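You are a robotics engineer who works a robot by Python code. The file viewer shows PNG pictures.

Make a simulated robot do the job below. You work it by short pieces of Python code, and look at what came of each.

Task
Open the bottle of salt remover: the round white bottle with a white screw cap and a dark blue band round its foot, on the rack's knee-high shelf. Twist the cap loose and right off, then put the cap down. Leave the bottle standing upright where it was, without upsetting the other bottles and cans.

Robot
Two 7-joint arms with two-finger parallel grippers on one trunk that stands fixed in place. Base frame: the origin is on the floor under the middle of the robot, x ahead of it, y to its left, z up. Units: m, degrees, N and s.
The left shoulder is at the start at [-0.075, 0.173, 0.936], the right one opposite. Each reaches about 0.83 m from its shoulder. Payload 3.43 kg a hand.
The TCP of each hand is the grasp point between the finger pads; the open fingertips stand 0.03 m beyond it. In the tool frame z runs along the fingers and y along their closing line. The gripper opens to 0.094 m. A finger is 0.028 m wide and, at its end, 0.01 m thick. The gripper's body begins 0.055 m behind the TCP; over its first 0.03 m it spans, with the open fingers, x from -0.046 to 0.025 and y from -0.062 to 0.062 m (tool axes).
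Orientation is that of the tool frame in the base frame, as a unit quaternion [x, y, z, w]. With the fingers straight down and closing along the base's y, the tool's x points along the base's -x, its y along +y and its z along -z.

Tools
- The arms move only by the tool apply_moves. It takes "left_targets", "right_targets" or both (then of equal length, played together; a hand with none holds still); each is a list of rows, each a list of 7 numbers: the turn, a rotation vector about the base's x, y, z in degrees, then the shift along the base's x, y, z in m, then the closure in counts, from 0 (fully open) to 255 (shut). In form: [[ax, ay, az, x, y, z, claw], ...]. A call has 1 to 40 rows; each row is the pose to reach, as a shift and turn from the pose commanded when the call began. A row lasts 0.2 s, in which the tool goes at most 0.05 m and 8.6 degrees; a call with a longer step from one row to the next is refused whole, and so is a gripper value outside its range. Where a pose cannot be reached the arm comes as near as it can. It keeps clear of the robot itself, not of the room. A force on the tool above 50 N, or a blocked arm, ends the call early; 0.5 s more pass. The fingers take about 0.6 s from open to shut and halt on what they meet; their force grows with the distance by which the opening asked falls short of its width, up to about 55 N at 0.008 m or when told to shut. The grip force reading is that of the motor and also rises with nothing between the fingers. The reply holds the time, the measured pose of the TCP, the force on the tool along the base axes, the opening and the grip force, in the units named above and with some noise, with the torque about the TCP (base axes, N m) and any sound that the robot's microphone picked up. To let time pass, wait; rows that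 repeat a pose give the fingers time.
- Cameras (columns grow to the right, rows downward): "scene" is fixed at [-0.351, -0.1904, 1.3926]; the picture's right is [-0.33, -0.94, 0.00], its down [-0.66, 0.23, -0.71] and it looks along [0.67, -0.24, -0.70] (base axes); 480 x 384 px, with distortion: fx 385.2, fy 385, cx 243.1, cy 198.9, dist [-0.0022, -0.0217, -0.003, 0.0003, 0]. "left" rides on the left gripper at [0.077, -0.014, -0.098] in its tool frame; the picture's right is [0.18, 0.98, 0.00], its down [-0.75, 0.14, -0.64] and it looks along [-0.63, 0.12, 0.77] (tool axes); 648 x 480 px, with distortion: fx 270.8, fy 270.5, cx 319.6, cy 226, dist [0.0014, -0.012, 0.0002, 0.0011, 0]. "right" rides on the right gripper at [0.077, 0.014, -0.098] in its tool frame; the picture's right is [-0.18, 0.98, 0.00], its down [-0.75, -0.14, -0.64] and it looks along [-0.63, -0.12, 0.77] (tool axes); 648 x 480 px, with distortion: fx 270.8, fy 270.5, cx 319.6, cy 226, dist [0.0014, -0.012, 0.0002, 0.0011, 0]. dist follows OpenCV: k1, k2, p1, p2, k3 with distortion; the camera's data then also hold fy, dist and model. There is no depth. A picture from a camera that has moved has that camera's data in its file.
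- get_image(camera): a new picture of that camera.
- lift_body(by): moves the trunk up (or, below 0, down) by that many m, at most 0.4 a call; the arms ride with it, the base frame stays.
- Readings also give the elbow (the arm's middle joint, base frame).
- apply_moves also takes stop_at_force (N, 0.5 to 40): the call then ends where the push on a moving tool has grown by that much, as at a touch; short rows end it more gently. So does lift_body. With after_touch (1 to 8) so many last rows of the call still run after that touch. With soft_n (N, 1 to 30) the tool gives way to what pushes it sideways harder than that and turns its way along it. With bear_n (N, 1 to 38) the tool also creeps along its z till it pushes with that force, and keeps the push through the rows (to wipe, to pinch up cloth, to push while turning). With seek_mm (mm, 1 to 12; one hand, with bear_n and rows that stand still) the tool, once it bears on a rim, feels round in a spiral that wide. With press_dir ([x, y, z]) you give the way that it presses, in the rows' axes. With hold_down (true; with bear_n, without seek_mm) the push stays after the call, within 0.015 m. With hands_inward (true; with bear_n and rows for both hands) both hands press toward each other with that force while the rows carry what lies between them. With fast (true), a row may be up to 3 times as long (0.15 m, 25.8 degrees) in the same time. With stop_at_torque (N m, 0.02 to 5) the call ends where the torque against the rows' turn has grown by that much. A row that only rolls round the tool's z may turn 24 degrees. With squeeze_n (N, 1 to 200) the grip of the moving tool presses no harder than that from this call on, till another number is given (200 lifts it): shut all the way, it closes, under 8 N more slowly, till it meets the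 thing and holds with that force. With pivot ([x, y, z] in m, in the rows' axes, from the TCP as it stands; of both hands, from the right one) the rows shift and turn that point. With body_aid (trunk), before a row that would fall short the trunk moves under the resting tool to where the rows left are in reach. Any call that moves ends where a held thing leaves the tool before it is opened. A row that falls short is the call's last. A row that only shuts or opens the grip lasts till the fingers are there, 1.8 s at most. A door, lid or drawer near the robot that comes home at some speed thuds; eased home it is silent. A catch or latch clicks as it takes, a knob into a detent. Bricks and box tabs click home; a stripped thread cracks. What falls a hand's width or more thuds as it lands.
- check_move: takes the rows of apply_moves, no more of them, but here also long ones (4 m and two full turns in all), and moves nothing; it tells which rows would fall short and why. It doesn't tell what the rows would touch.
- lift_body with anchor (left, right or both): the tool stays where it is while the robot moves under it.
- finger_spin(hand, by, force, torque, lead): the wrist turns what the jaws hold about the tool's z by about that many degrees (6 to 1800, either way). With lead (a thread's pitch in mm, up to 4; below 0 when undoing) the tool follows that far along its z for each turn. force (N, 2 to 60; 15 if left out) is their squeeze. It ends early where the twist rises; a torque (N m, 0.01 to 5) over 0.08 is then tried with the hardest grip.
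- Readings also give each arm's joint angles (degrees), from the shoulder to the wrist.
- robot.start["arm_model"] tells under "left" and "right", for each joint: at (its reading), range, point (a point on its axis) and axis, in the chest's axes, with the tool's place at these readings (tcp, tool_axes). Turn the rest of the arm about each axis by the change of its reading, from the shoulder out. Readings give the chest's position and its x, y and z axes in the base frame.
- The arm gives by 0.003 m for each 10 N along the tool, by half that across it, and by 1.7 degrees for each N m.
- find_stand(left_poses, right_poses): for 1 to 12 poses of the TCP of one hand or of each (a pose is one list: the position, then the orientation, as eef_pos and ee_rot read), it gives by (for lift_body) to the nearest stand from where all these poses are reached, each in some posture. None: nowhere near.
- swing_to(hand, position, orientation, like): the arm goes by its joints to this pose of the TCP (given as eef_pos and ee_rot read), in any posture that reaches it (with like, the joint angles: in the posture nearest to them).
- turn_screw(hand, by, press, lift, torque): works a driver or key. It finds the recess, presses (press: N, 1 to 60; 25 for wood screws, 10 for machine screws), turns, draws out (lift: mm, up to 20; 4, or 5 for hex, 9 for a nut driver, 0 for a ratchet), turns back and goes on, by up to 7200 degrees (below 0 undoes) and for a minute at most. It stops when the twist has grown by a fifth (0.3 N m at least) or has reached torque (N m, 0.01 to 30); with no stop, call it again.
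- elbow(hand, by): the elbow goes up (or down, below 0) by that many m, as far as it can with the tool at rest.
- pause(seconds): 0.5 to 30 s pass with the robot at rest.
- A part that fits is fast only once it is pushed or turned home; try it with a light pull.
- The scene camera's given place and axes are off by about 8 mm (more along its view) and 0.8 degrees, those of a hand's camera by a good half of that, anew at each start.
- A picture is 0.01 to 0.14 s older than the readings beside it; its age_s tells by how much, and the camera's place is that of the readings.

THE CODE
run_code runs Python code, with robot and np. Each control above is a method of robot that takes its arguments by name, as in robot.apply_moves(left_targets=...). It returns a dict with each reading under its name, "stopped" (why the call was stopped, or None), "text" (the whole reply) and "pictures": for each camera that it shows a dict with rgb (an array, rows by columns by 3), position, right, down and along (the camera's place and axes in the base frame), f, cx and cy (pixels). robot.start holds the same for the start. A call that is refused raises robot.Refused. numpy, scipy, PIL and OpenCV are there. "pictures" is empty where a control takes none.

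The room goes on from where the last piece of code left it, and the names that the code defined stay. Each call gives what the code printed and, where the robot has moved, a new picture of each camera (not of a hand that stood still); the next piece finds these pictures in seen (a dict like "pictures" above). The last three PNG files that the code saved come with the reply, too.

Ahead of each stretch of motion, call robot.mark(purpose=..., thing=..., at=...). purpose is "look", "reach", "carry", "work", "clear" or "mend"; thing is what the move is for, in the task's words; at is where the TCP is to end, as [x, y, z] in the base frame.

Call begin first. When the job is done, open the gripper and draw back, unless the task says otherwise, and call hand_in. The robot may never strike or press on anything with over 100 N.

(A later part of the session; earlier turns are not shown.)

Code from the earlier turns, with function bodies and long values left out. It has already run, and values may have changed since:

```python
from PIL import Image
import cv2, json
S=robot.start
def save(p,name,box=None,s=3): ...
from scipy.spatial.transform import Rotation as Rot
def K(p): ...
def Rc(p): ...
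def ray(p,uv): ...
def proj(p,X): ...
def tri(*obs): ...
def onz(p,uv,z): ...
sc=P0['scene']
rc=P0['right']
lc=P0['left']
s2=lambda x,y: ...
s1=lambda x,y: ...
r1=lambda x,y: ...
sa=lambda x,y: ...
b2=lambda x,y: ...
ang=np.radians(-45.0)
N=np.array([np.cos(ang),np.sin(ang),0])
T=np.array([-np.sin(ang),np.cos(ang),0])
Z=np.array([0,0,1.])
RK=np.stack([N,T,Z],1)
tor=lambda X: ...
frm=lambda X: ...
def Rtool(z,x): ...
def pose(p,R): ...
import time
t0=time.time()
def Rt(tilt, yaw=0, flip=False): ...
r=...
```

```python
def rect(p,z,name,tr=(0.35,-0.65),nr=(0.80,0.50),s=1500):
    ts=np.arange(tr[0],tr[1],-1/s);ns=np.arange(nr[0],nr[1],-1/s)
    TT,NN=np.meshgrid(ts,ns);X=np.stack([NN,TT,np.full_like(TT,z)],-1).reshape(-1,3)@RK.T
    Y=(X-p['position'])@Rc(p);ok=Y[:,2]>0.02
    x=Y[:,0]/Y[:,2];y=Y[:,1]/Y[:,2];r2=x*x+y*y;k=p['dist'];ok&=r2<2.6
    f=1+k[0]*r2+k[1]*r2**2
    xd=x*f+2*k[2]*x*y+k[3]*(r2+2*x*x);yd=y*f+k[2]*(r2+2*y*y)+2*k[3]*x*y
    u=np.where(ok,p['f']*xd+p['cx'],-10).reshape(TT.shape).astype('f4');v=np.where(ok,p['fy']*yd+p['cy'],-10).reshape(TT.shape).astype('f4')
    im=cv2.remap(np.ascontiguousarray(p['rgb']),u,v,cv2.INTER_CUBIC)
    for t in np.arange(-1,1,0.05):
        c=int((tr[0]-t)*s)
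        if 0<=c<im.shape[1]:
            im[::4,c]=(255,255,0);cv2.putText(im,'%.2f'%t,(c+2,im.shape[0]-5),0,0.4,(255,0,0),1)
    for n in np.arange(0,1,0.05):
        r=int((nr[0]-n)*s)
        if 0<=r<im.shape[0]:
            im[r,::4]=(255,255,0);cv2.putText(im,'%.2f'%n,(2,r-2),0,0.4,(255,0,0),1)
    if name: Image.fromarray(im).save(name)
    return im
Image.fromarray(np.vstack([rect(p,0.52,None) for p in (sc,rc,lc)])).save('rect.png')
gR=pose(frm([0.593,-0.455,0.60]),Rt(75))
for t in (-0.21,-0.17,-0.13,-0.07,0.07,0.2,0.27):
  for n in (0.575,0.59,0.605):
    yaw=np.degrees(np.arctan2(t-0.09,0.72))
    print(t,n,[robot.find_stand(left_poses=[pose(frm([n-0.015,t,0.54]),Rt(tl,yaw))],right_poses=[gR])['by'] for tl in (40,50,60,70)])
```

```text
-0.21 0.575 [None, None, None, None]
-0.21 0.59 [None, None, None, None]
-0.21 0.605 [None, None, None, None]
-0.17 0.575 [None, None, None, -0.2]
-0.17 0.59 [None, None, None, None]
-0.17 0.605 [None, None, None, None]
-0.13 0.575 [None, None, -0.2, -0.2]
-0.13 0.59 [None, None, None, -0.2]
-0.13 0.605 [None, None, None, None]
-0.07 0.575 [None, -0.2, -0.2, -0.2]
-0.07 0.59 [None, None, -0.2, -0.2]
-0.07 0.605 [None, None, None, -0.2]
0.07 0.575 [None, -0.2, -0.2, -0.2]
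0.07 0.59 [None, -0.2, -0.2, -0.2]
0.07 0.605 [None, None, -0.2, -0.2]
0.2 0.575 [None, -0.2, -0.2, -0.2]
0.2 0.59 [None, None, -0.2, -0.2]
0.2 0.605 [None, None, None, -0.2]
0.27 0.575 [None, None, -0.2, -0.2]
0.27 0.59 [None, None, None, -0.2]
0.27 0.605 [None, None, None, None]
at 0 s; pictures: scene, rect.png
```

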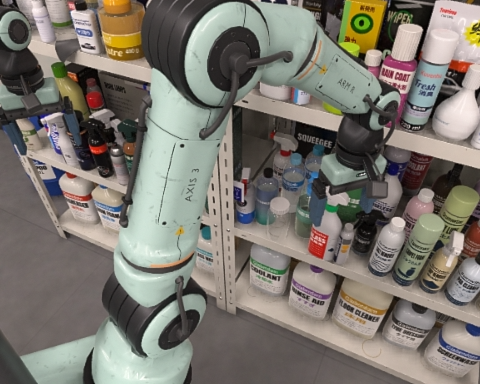

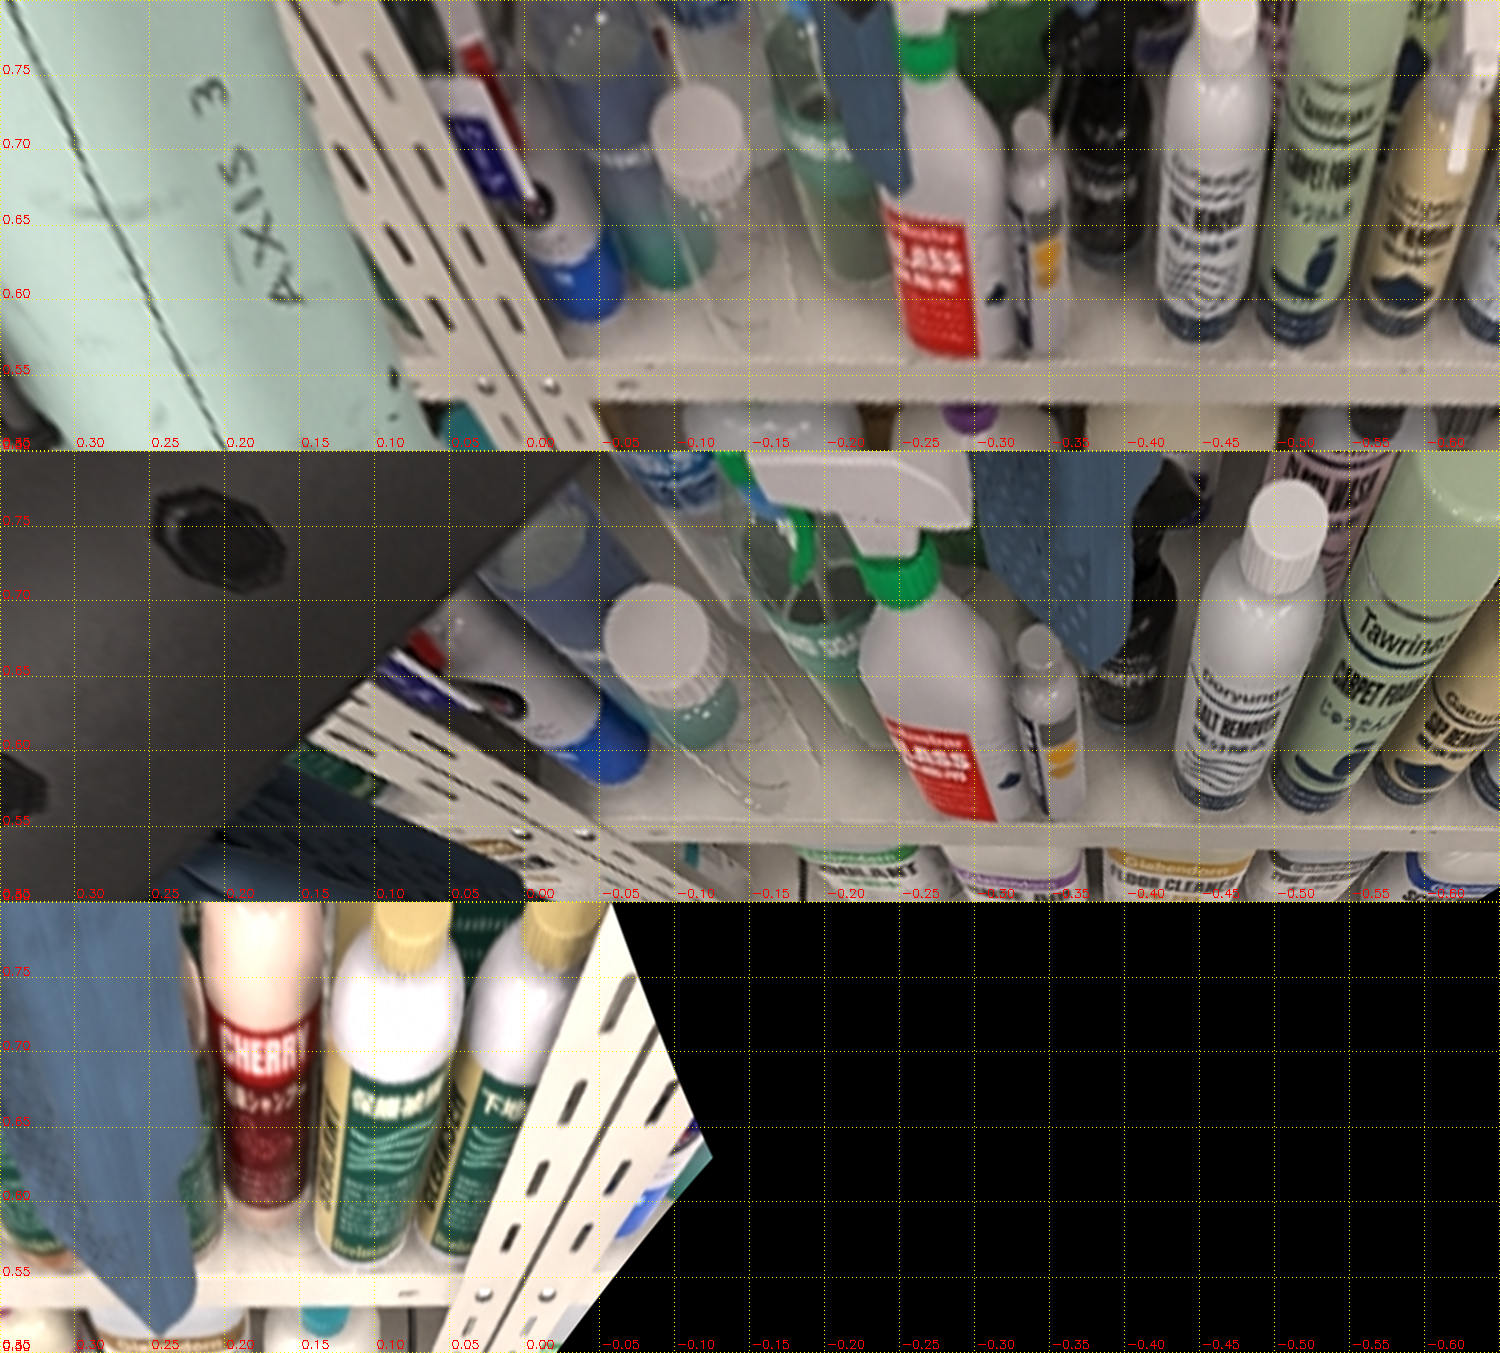

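```python
from scipy.optimize import least_squares
AM=S['arm_model'];CH=(np.array(S['chest position']),np.array(S['chest axes']).T)
def fk(hand,q,ch=None):
    cp,cR=ch or CH;m=AM[hand];R=np.eye(3);t=np.zeros(3);pts=[]
    for i in range(7):
        p=np.array(m['point'][i]);a=np.array(m['axis'][i]);a=a/np.linalg.norm(a)
        pts.append(cp+cR@(R@p+t))
        Ri=Rot.from_rotvec(a*np.radians(q[i]-m['at'][i])).as_matrix()
        t=t+R@(p-Ri@p);R=R@Ri
    return cp+cR@(R@np.array(m['tcp'])+t),Rot.from_matrix(cR@R@np.array(m['tool_axes']).T),np.array(pts)
def ik(hand,p,R,q0,w=2e-5,ch=None):
    rg=np.array(AM[hand]['range'],float);q0=np.clip(np.array(q0,float),rg[:,0]+.1,rg[:,1]-.1)
    def f(q):
        a,b,_=fk(hand,q,ch);return np.r_[a-p,0.2*(b*R.inv()).as_rotvec(),w*(q-q0)]
    r=least_squares(f,q0,bounds=(rg[:,0],rg[:,1]));return r.x,np.linalg.norm(r.fun[:6])
qR=np.array(S['right_joint angles']);qL=np.array(S['left_joint angles'])
for h,q in(('right',qR),('left',qL)):
    a,b,c=fk(h,q);print(a,b.as_quat());print(tor(c))
def interp(p0,R0,p1,R1,n):
    rv=(R1*R0.inv()).as_rotvec()
    return [(np.array(p0)+(np.array(p1)-p0)*s,Rot.from_rotvec(rv*s)*R0) for s in np.linspace(0,1,n+1)[1:]]
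def follow(hand,q,p1,R1,n=6):
    p0,R0,_=fk(hand,q);em=0
    for p,R in interp(p0,R0,p1,R1,n):
        q,e=ik(hand,p,R,q);em=max(em,e)
    return q,e,em
for flip in(True,False):
  for tl in (45,60,75):
    for n,X,yw in(('cap',[0.575,-0.455,0.71],-25),('put',[0.57,-0.228,0.545],0),('put2',[0.57,-0.40,0.545],-10)):
        q,e,em=follow('right',qR,frm(X),Rt(tl,yw,flip));print(flip,tl,n,q.round(0),round(e,4),round(em,4),tor(fk('right',q)[2][[3,5]]).round(2).tolist())
```

```text
[ 0.0428 -0.5253  0.8898] [ 0.      1.      0.0006 -0.0003]
[[ 0.0125 -0.1551  0.7894]
 [ 0.0695 -0.1747  0.9355]
 [ 0.0915 -0.1815  1.0295]
 [ 0.1733 -0.2135  1.2404]
 [ 0.2593 -0.2602  1.2133]
 [ 0.402  -0.3412  1.0947]
 [ 0.4018 -0.3412  1.0247]]
[ 0.3622 -0.0347  0.9392] [-0.      1.      0.      0.0001]
[[-0.1561  0.0135  0.7894]
 [-0.1757  0.0705  0.9355]
 [-0.137   0.11    1.0149]
 [-0.0146  0.2009  1.1851]
 [ 0.0847  0.2205  1.1935]
 [ 0.2807  0.2314  1.1442]
 [ 0.2807  0.2315  1.0743]]
True 45 cap [  55.   31.  -24.  103.  148.   25. -140.] 0.0 0.0 [[0.34, -0.26, 1.1], [0.44, -0.39, 0.85]]
True 45 put [  14.   71.  -54.  105.  164.   53. -128.] 0.0013 0.0013 [[0.37, -0.05, 0.93], [0.43, -0.23, 0.69]]
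True 45 put2 [  65.   55.   -9.   93.  154.   39. -161.] 0.0 0.0 [[0.37, -0.3, 0.97], [0.43, -0.37, 0.69]]
True 60 cap [  34.   47.  -54.  109.  164.   52. -132.] 0.0002 0.0002 [[0.38, -0.18, 1.03], [0.41, -0.38, 0.81]]
True 60 put [  49.   60.  -11.  104.  164.   66. -172.] 0.0175 0.0175 [[0.39, -0.22, 0.95], [0.39, -0.25, 0.65]]
True 60 put2 [  68.   61.   -5.   94.  160.   59. -171.] 0.0 0.0 [[0.36, -0.31, 0.94], [0.4, -0.37, 0.65]]
True 75 cap [  80.   41.    4.  108.  164.   66. -172.] 0.0206 0.0206 [[0.32, -0.34, 1.05], [0.39, -0.4, 0.77]]
True 75 put [  51.   68.  -10.   98.  164.   84. -172.] 0.0243 0.0243 [[0.39, -0.23, 0.9], [0.37, -0.26, 0.6]]
True 75 put2 [  68.   69.   -6.   89.  164.   77. -172.] 0.0 0.0 [[0.36, -0.31, 0.89], [0.37, -0.37, 0.6]]
False 45 cap [  40.   38.  -46.  103.  -41.  -32. -120.] 0.0 0.0 [[0.36, -0.21, 1.08], [0.44, -0.39, 0.85]]
False 45 put [ 105.  104.   86.  105. -164.   52. -118.] 0.0014 0.0014 [[0.2, -0.41, 0.76], [0.43, -0.23, 0.69]]
False 45 put2 [ 112.   82.   69.   93. -164.   31.  -89.] 0.0001 0.0001 [[0.21, -0.46, 0.88], [0.43, -0.37, 0.69]]
False 60 cap [ 125.   85.   92.  109. -164.   51.  -94.] 0.0004 0.0004 [[0.15, -0.49, 0.9], [0.41, -0.38, 0.81]]
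False 60 put [   1.  118.  -87.  104. -164.   60.   93.] 0.0024 0.0181 [[0.24, 0.01, 0.73], [0.39, -0.23, 0.64]]
False 60 put2 [ 118.  118.  100.   93. -164.   29. -137.] 0.0146 0.015 [[0.11, -0.42, 0.73], [0.4, -0.38, 0.66]]
False 75 cap [  26.  118. -110.  109. -164.   57.  117.] 0.0055 0.0055 [[0.29, -0.1, 0.71], [0.39, -0.37, 0.76]]
False 75 put [  20.   83.  -45.   99. -164.   82.   35.] 0.0 0.0001 [[0.36, -0.07, 0.85], [0.37, -0.23, 0.6]]
False 75 put2 [  27.  109.  -79.   89. -149.   68.   72.] 0.0 0.0004 [[0.31, -0.1, 0.73], [0.38, -0.37, 0.6]]
at 0 s; pictures: none, as the robot has not moved
```

```python
def Rb(tilt,head): return Rt(tilt,head+45,True)   # heading in base frame, camera underneath
def gp(X,R,s=0.015): return np.array(X)-s*R.apply([0,0,1])
def segd(a,b,c,d):
    s=np.linspace(0,1,12)[:,None];A=a+(b-a)*s;B=c+(d-c)*s
    return np.linalg.norm(A[:,None]-B[None],axis=2).min()
def caps(hand,q):
    p,R,P=fk(hand,q)
    cam=p+R.apply([0.077,0,-0.105])
    return [(P[1],P[3],0.065),(P[3],P[4],0.055),(P[4],P[5],0.048),(P[5],p-R.apply([0,0,0.10]),0.055),(cam,cam,0.035)]
def clear(qr,ql):
    A=caps('right',qr);B=caps('left',ql)
    return min(segd(a,b,c,d)-r-s for a,b,r in A for c,d,s in B)
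def rackc(hand,q): return min(0.55-max(a@N,b@N)-r for a,b,r in caps(hand,q)[:3])
TAU=65
R=Rt(TAU,-20,True);qg,e=ik('right',gp(frm([0.588,-0.46,0.705]),R),R,[65,45,-5,105,-10,-45,0]);print(qg.round(0),e,rackc('right',qg))
for X,yw in(([0.58,-0.228,0.54],0),([0.58,-0.402,0.54],0)):
    R=Rt(TAU,yw,True);q,e,em=follow('right',qg,gp(frm(X),R),R);print(q.round(0),e,em,rackc('right',q))
for M in ([0.22,-0.2,0.72],[0.25,-0.1,0.72],[0.3,-0.1,0.72],[0.3,-0.03,0.72],[0.35,-0.1,0.72],[0.3,-0.2,0.72],[0.3,-0.1,0.66],[0.25,-0.05,0.66]):
    M=np.array(M);print('M',M,tor(M))
    RL=Rb(85,-60);ql,e=ik('left',gp(M-[0,0,0.12],RL,0),RL,[-30,70,0,100,0,-70,0]);print('  left',ql.round(0),round(e,4))
    q=qg
    for hd in (-40,-20,0,20,40,60,80,100,120,140):
        R=Rb(TAU,hd);q,e,em=follow('right',q,gp(M,R),R,4)
        print('  ',hd,q.round(0),round(e,3),'rack %.3f arms %.3f'%(rackc('right',q),clear(q,ql)))
```

```text
[ 73.  36.  -3. 109. -16. -53.  11.] 3.7856671825680256e-06 0.10132418658960433
[ 56.  62.   1. 104. -11. -73.  -6.] 9.86170734993126e-07 1.580219680693065e-06 0.0880301253880505
[ 73.  64.  -4.  90. -34. -65.  10.] 1.321115029357353e-06 1.321115029357353e-06 0.11396096538665706
M [ 0.22 -0.2   0.72] [0.297  0.0141 0.72  ]
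  left [-37.  92. -13. 108. -23. -97. -15.] 0.0
   -40 [  -3.   61.   17.  147.   63. -115.    6.] 0.024 rack 0.179 arms -0.031
   -20 [ -20.   70.   -8.  147.   50. -112.   16.] 0.061 rack 0.244 arms -0.047
   0 [ -44.  118.  -54.  147.   43. -113.   76.] 0.073 rack 0.317 arms -0.048
   20 [ -45.  118.  -68.  147.   23. -115.   72.] 0.073 rack 0.278 arms -0.059
   40 [ -47.  118.  -79.  147.    3. -115.   64.] 0.101 rack 0.252 arms -0.064
   60 [ -14.   66.  -74.  135.  -85. -115.   -9.] 0.0 rack 0.154 arms 0.052
   80 [ -15.   68.  -76.  122.  -98. -115.  -11.] 0.0 rack 0.091 arms 0.044
   100 [ -16.   70.  -77.  110. -109. -115.  -14.] 0.0 rack 0.042 arms 0.033
   120 [ -19.   72.  -76.   99. -120. -115.  -18.] 0.0 rack 0.012 arms 0.017
   140 [ -22.   75.  -76.   90. -131. -114.  -23.] 0.0 rack 0.006 arms -0.004
M [ 0.25 -0.1   0.72] [0.2475 0.1061 0.72  ]
  left [ -26.   88.  -23.  114.  -37. -103.  -13.] 0.0
   -40 [ -11.   64.   27.  138.   69. -115.   -2.] 0.0 rack 0.214 arms -0.019
   -20 [ -12.   62.   18.  147.   51. -113.   -6.] 0.01 rack 0.216 arms 0.015
   0 [ -18.   65.    1.  147.   30. -112.   -6.] 0.048 rack 0.236 arms 0.013
   20 [ 51.  62.  29. 147. -39. -71. -58.] 0.055 rack 0.093 arms 0.068
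   40 [ 71.  54.  48. 147. -44. -34. -59.] 0.021 rack 0.119 arms 0.111
   60 [ 83.  61.  64. 141. -59.  -2. -52.] 0.0 rack 0.140 arms 0.128
   80 [ 83.  78.  78. 128. -49.  35. -70.] 0.0 rack 0.128 arms 0.140
   100 [ 73.  80.  81. 114. -42.  59. -82.] 0.0 rack 0.091 arms 0.145
   120 [ 61.  81.  80. 100. -39.  79. -92.] 0.0 rack 0.062 arms 0.143
   140 [  48.   81.   78.   88.  -39.   96. -101.] 0.0 rack 0.056 arms 0.133
M [ 0.3  -0.1   0.72] [0.2828 0.1414 0.72  ]
  left [-24.  85. -23. 106. -40. -96.  -8.] 0.0
   -40 [  -2.   63.   32.  131.   60. -115.  -15.] 0.0 rack 0.184 arms -0.024
   -20 [  -1.   57.   24.  143.   40. -108.  -20.] 0.0 rack 0.175 arms 0.024
   0 [  11.   56.   22.  147.   12. -101.  -34.] 0.018 rack 0.138 arms 0.046
   20 [ 56.  61.  47. 147. -17. -64. -70.] 0.02 rack 0.095 arms 0.082
   40 [ 65.  52.  51. 144. -31. -36. -64.] 0.0 rack 0.111 arms 0.114
   60 [ 77.  64.  67. 132. -45.   3. -63.] 0.0 rack 0.121 arms 0.128
   80 [ 75.  75.  77. 118. -40.  36. -76.] 0.0 rack 0.100 arms 0.140
   100 [ 65.  78.  79. 102. -36.  61. -87.] 0.0 rack 0.056 arms 0.147
   120 [ 52.  79.  77.  87. -35.  82. -97.] 0.0 rack 0.027 arms 0.149
   140 [  39.   80.   74.   72.  -37.  102. -107.] 0.0 rack 0.021 arms 0.147
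M [ 0.3  -0.03  0.72] [0.2333 0.1909 0.72  ]
  left [ -17.   84.  -29.  109.  -48. -101.   -8.] 0.0
   -40 [ -13.   68.   32.  120.   67. -115.  -16.] 0.0 rack 0.231 arms -0.030
   -20 [ -12.   63.   26.  134.   50. -109.  -20.] 0.0 rack 0.219 arms 0.013
   0 [ -10.   56.   17.  145.   27. -100.  -24.] 0.0 rack 0.203 arms 0.047
   20 [  7.  52.  18. 147.  -3. -85. -40.] 0.01 rack 0.148 arms 0.074
   40 [ 16.  42.  13. 145. -30. -63. -37.] 0.0 rack 0.137 arms 0.104
   60 [ 22.  38.  13. 135. -65. -44. -19.] 0.0 rack 0.135 arms 0.125
   80 [  18.   39.    8.  122. -104.  -44.   10.] 0.0 rack 0.127 arms 0.139
   100 [  10.   43.    1.  106. -129.  -58.   27.] 0.0 rack 0.105 arms 0.147
   120 [   3.   50.   -2.   89. -145.  -74.   34.] 0.0 rack 0.076 arms 0.146
   140 [  -2.   58.   -3.   73. -157.  -90.   34.] 0.0 rack 0.070 arms 0.139
M [ 0.35 -0.1   0.72] [0.3182 0.1768 0.72  ]
  left [-22.  84. -24.  97. -42. -89.  -2.] 0.0
   -40 [   5.   65.   38.  123.   51. -115.  -28.] 0.0 rack 0.160 arms -0.038
   -20 [   8.   58.   32.  135.   34. -104.  -33.] 0.0 rack 0.147 arms 0.020
   0 [ 14.  50.  24. 143.  11. -89. -37.] 0.0 rack 0.136 arms 0.065
   20 [ 21.  42.  17. 143. -16. -69. -36.] 0.0 rack 0.131 arms 0.093
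   40 [ 29.  37.  16. 135. -48. -49. -25.] 0.0 rack 0.130 arms 0.114
   60 [ 31.  37.  14. 122. -89. -42.   3.] 0.0 rack 0.112 arms 0.128
   80 [  23.   40.    6.  107. -120.  -53.   26.] 0.0 rack 0.070 arms 0.140
   100 [  17.   47.    2.   89. -138.  -69.   35.] 0.0 rack 0.021 arms 0.147
   120 [  11.   55.    0.   71. -151.  -87.   38.] 0.0 rack -0.009 arms 0.149
   140 [   5.   66.   -0.   50. -162. -106.   36.] 0.0 rack -0.015 arms 0.147
M [ 0.3  -0.2   0.72] [0.3536 0.0707 0.72  ]
  left [-32.  89. -16.  97. -29. -86.  -8.] 0.0
   -40 [  20.   57.   35.  141.   43. -115.  -22.] 0.0 rack 0.121 arms -0.014
   -20 [  26.   54.   29.  147.   19. -107.  -32.] 0.016 rack 0.111 arms 0.022
   0 [ 70.  66.  53. 147. -16. -73. -72.] 0.029 rack 0.114 arms 0.046
   20 [ 85.  58.  59. 147. -24. -42. -72.] 0.002 rack 0.147 arms 0.093
   40 [ 93.  63.  70. 136. -36.  -7. -70.] 0.0 rack 0.152 arms 0.114
   60 [ 92.  72.  79. 122. -36.  27. -79.] 0.0 rack 0.097 arms 0.128
   80 [ 83.  75.  81. 107. -32.  53. -89.] 0.0 rack 0.034 arms 0.140
   100 [ 71.  76.  80.  92. -31.  75. -97.] 0.0 rack -0.015 arms 0.147
   120 [  58.   76.   78.   77.  -33.   95. -106.] 0.0 rack -0.044 arms 0.149
   140 [  46.   77.   74.   64.  -38.  112. -117.] 0.0 rack -0.050 arms 0.147
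M [ 0.3  -0.1   0.66] [0.2828 0.1414 0.66  ]
  left [-21.  96. -25.  94. -38. -96.  -5.] 0.0
   -40 [  -1.   72.   27.  125.   53. -115.  -13.] 0.0 rack 0.185 arms -0.032
   -20 [  -2.   67.   16.  136.   34. -109.  -16.] 0.0 rack 0.179 arms 0.017
   0 [  -2.   62.    2.  143.    9. -102.  -19.] 0.0 rack 0.171 arms 0.055
   20 [ -1.  57. -12. 144. -20. -91. -21.] 0.0 rack 0.161 arms 0.087
   40 [ -1.  52. -23. 137. -48. -80. -17.] 0.0 rack 0.156 arms 0.114
   60 [ -2.  51. -30. 126. -74. -73.  -7.] 0.0 rack 0.144 arms 0.128
   80 [ -4.  53. -34. 112. -96. -75.   3.] 0.0 rack 0.105 arms 0.140
   100 [  -6.   58.  -36.   97. -112.  -83.   10.] 0.0 rack 0.056 arms 0.147
   120 [  -8.   64.  -37.   81. -125.  -92.   13.] 0.0 rack 0.027 arms 0.148
   140 [ -10.   71.  -38.   65. -137. -102.   12.] 0.0 rack 0.021 arms 0.117
M [ 0.25 -0.05  0.66] [0.2121 0.1414 0.66  ]
  left [ -19.   97.  -28.  103.  -41. -107.  -11.] 0.0
   -40 [ -16.   77.   24.  124.   67. -115.   -1.] 0.0 rack 0.250 arms -0.044
   -20 [ -18.   74.   15.  136.   50. -112.   -3.] 0.0 rack 0.251 arms -0.006
   0 [ -20.   71.    1.  145.   27. -110.   -5.] 0.0 rack 0.252 arms 0.028
   20 [ -18.   70.  -15.  147.   -5. -107.  -12.] 0.01 rack 0.234 arms 0.064
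   40 [-20.  65. -32. 146. -34. -99. -13.] 0.0 rack 0.228 arms 0.094
   60 [-23.  64. -44. 137. -59. -93. -11.] 0.0 rack 0.220 arms 0.113
   80 [-24.  65. -51. 125. -79. -92.  -6.] 0.0 rack 0.176 arms 0.125
   100 [-26.  68. -55. 111. -95. -94.  -2.] 0.0 rack 0.127 arms 0.112
   120 [ -27.   73.  -56.   97. -108.  -99.    0.] 0.0 rack 0.097 arms 0.089
   140 [ -29.   77.  -57.   83. -120. -104.   -1.] 0.0 rack 0.091 arms 0.061
at 0 s; pictures: none, as the robot has not moved
```

```python
YAW=-20
Rg=Rt(TAU,YAW,True);hg=N*np.cos(np.radians(YAW))+T*np.sin(np.radians(YAW))
cap0=frm([0.588,-0.46,0.707])
pre=gp(cap0,Rg)-0.10*hg+0.015*Z
qp,e=ik('right',pre,Rg,qg);print(tor(pre),qp.round(0),e)
for s in np.linspace(0,1,9):
    q=qR+(qp-qR)*s;p,R,P=fk('right',q)
    tips=[tor(p+R.apply([0,y,0.03])) for y in(-.06,.06)]
    print(round(s,2),tor(p),max(t[0] for t in tips).round(3),round(rackc('right',q),3))
```

```text
[ 0.4813 -0.4211  0.7283] [ 75.  29.  -5. 131. -18. -69.   9.] 3.931573142614365e-06
0.0 [ 0.4017 -0.3412  0.8898] 0.444 0.1
0.12 [ 0.4243 -0.3725  0.8516] 0.462 0.098
0.25 [ 0.4434 -0.3992  0.8187] 0.475 0.101
0.38 [ 0.4592 -0.4199  0.7909] 0.484 0.109
0.5 [ 0.4718 -0.4335  0.7682] 0.491 0.12
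0.62 [ 0.4809 -0.4397  0.7503] 0.501 0.134
0.75 [ 0.4859 -0.4389  0.7375] 0.517 0.152
0.88 [ 0.4862 -0.4322  0.7301] 0.527 0.166
1.0 [ 0.4813 -0.4211  0.7283] 0.527 0.166
at 0 s; pictures: none, as the robot has not moved
```

```python
L=lambda v:[float(x) for x in v]
def show(r,hands=('right','left')):
    print('t',r.get('time_s'),'stopped:',r['stopped'])
    for h in hands:
        print(h,np.array(r[h+'_eef_pos']),'rack',tor(r[h+'_eef_pos']),'F',r[h+'_contact_force'],'T',r[h+'_torque'],'open',r[h+'_opening'],'grip',r[h+'_grasp_force'],'q',r[h+'_joint angles'])
robot.mark(purpose='reach',thing='cap of the salt remover bottle',at=L(pre))
r=robot.swing_to(hand='right',position=L(pre),orientation=L(Rg.as_quat()),like=L(qp))
show(r)
P1={c:robot.get_image(camera=c)['pictures'][c] for c in('right','scene')}
save(P1['right'],'r.png',None,2.2);save(P1['scene'],'s.png',None,3)
```

```text
t 3.5 stopped: None
right [ 0.0429 -0.6375  0.7281] rack [ 0.4811 -0.4204  0.7281] F [0.0, 0.9, 0.4] T [0.0, 0.06, 0.02] open 0.0939 grip 0.0 q [74.3, 29.3, -5.6, 131.0, -17.1, -69.2, 8.8]
left [ 0.3607 -0.0354  0.9399] rack [0.2801 0.23   0.9399] F [0.2, -0.3, 0.2] T [0.01, 0.0, 0.01] open 0.0942 grip 0.1 q [-36.4, 31.1, 0.6, 77.9, -23.2, 75.9, 41.8]
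at 4 s; pictures: scene, right, r.png, s.png
```

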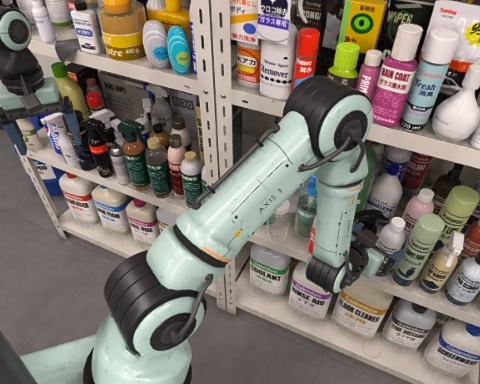

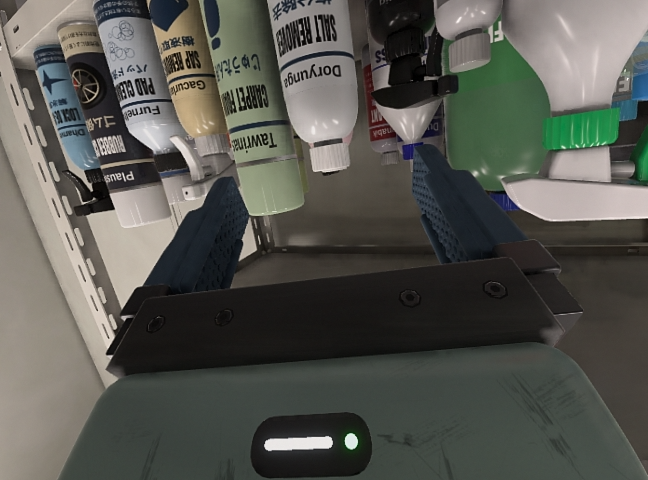

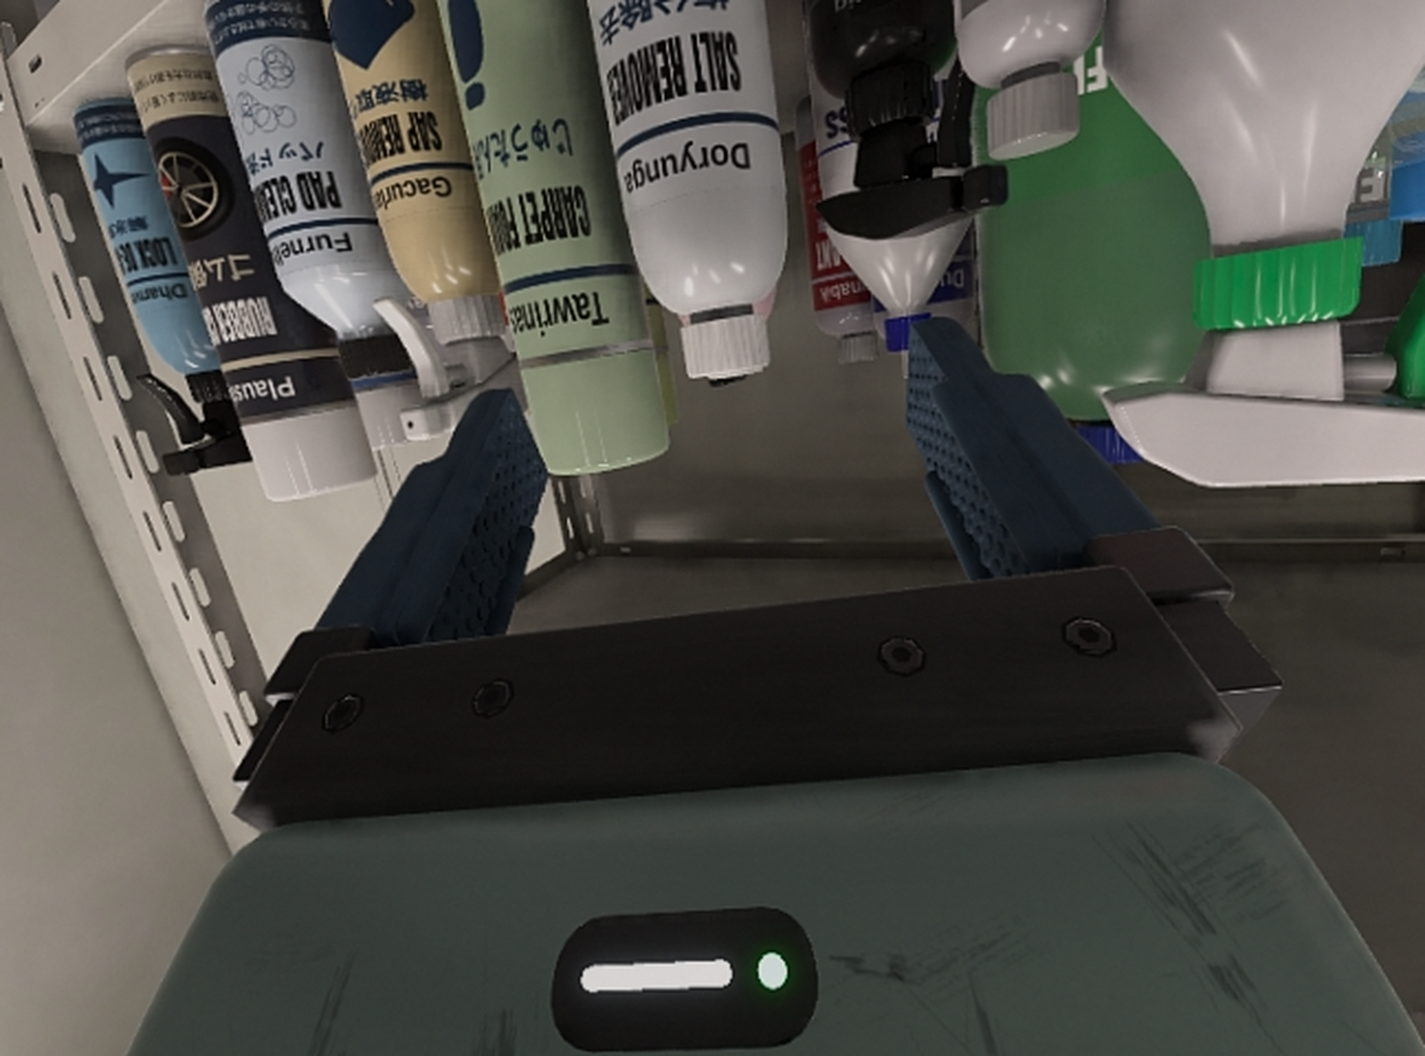

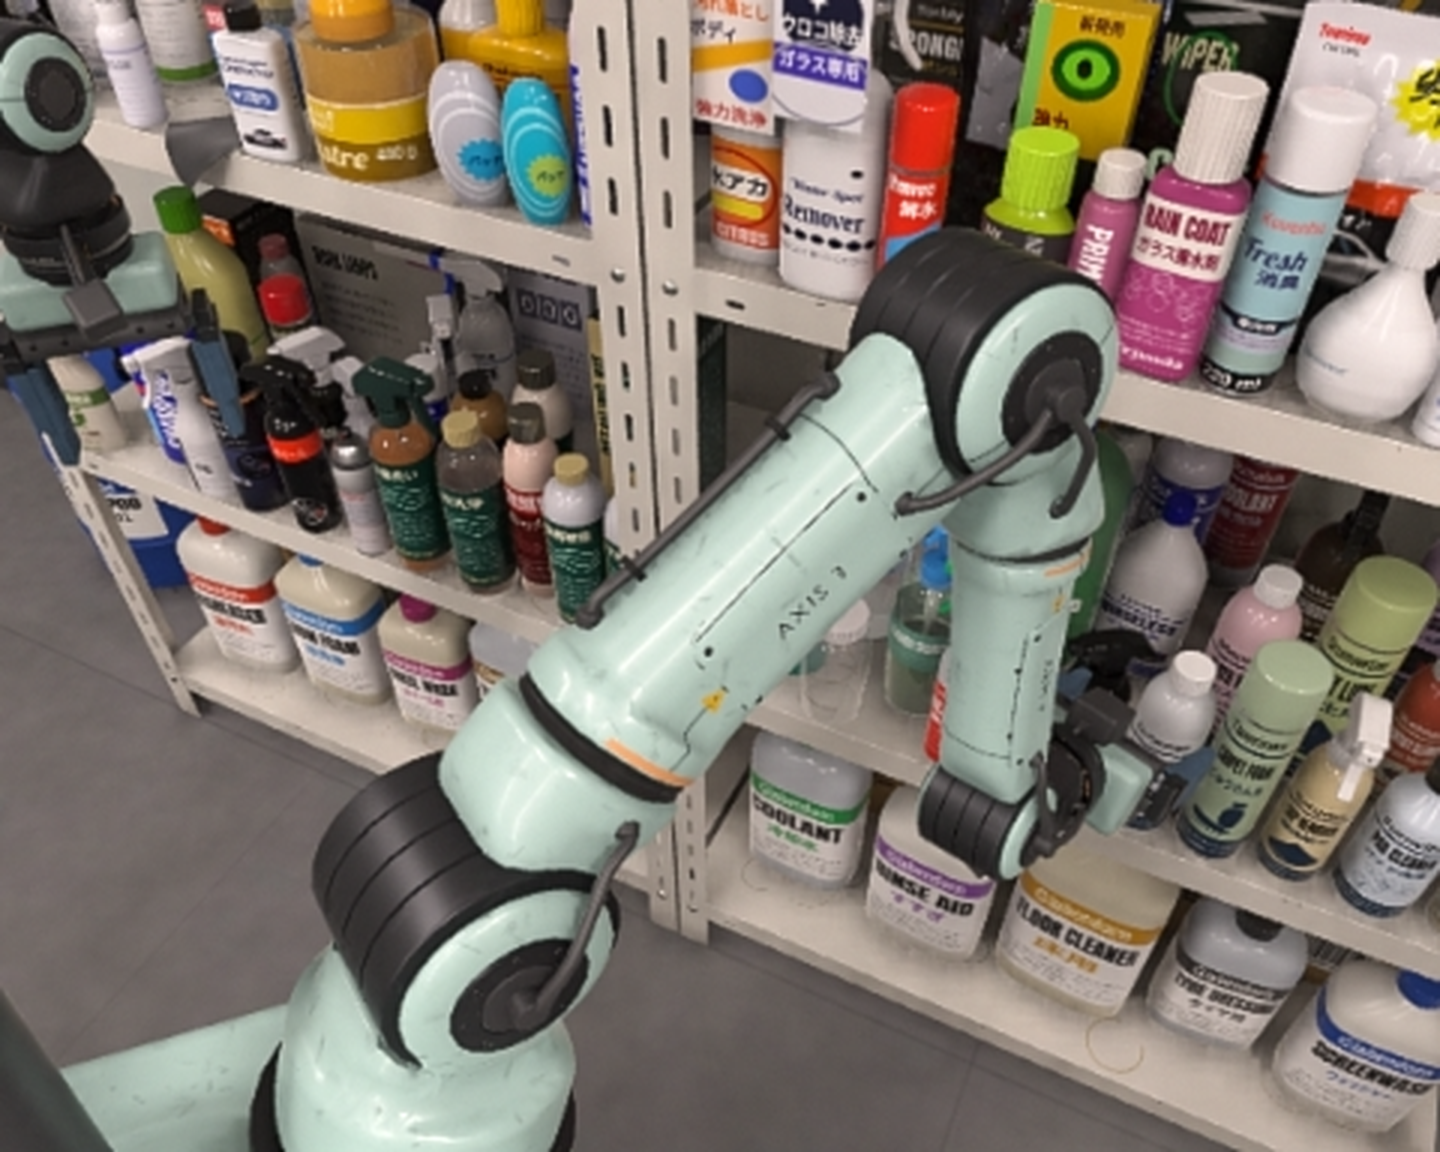

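```python
def zoom(p,box,s,name=None,pts=None,gain=1):
    im=Image.fromarray(p['rgb']).crop(box);im=np.array(im.resize((im.width*s,im.height*s),Image.BICUBIC))
    im=np.clip(im*float(gain),0,255).astype('u1')
    for x in range((box[0]//10+1)*10,box[2],10):
        c=int((x+.5-box[0])*s);im[:8,c]=(255,255,0);im[::12,c]=(255,255,0);cv2.putText(im,str(x),(c-12,20),0,0.4,(255,0,0),1)
    for y in range((box[1]//10+1)*10,box[3],10):
        c=int((y+.5-box[1])*s);im[c,:8]=(255,255,0);im[c,::12]=(255,255,0);cv2.putText(im,str(y),(9,c+4),0,0.4,(255,0,0),1)
    if pts is not None:
        for u,v in proj(p,pts): cv2.circle(im,(int((u+.5-box[0])*s),int((v+.5-box[1])*s)),1,(255,0,0),-1)
    if name: Image.fromarray(im).save(name)
    return im
zoom(P1['right'],(220,70,380,230),7,'a.png');zoom(rc,(30,90,230,205),7,'b.png')
print({k:v for k,v in P1['right'].items() if k!='rgb'},tor(P1['right']['position']))
```

```text
{'position': array([ 0.0049, -0.5219,  0.6994]), 'right': array([0.9253, 0.3404, 0.1669]), 'down': array([-0.238 ,  0.1786,  0.9548]), 'along': array([ 0.2952, -0.9231,  0.2462]), 'f': 270.8, 'cx': 319.6, 'cy': 226.0, 'fy': 270.5, 'dist': array([ 0.0014, -0.012 ,  0.0002,  0.0011,  0.    ]), 'model': 'radial', 'age_s': 0.1} [ 0.3725 -0.3656  0.6994]
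at 4 s; pictures: a.png, b.png
```

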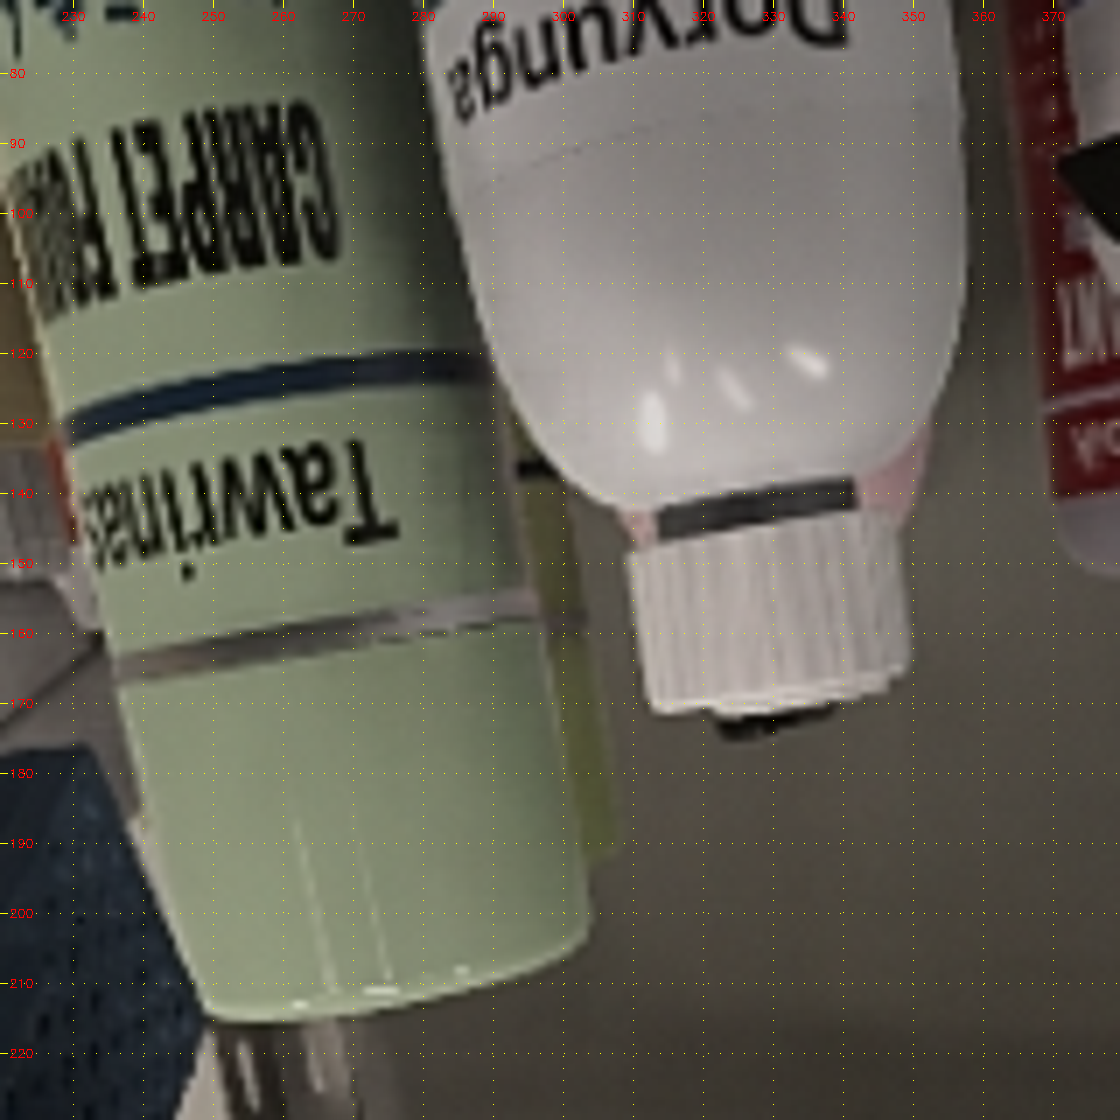

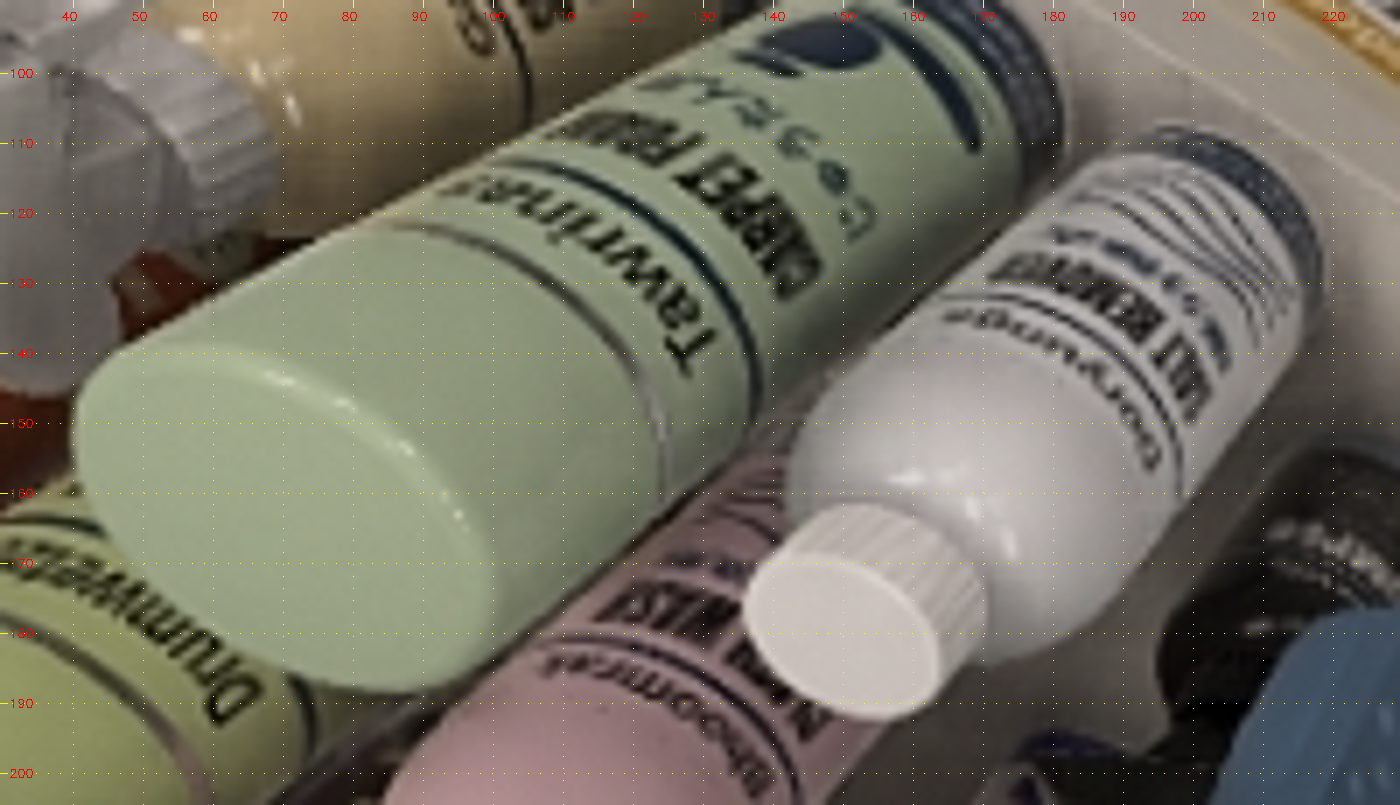

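```python
def toolpts(r,h,pts): return np.array(r[h+'_eef_pos'])+Rot.from_quat(r[h+'_ee_rot']).apply(pts)
fp=[[x,y,0.03] for x in np.linspace(-.014,.014,9) for y in(-.047,.047)]+[[x,y,z] for x in(-.014,.014) for y in(-.047,.047) for z in np.arange(-.05,.03,.005)]
a=zoom(rc,(170,150,270,310),7,None,toolpts(S,'right',fp),1.6);b=zoom(rc,(400,130,500,290),7,None,toolpts(S,'right',fp),1.6)
Image.fromarray(np.hstack([a,b])).save('a.png')
a=zoom(lc,(140,120,240,280),7,None,toolpts(S,'left',fp),1.3);b=zoom(lc,(385,160,485,320),7,None,toolpts(S,'left',fp),1.3)
Image.fromarray(np.hstack([a,b])).save('b.png')
R1=r
```

```text
at 4 s; pictures: a.png, b.png
```

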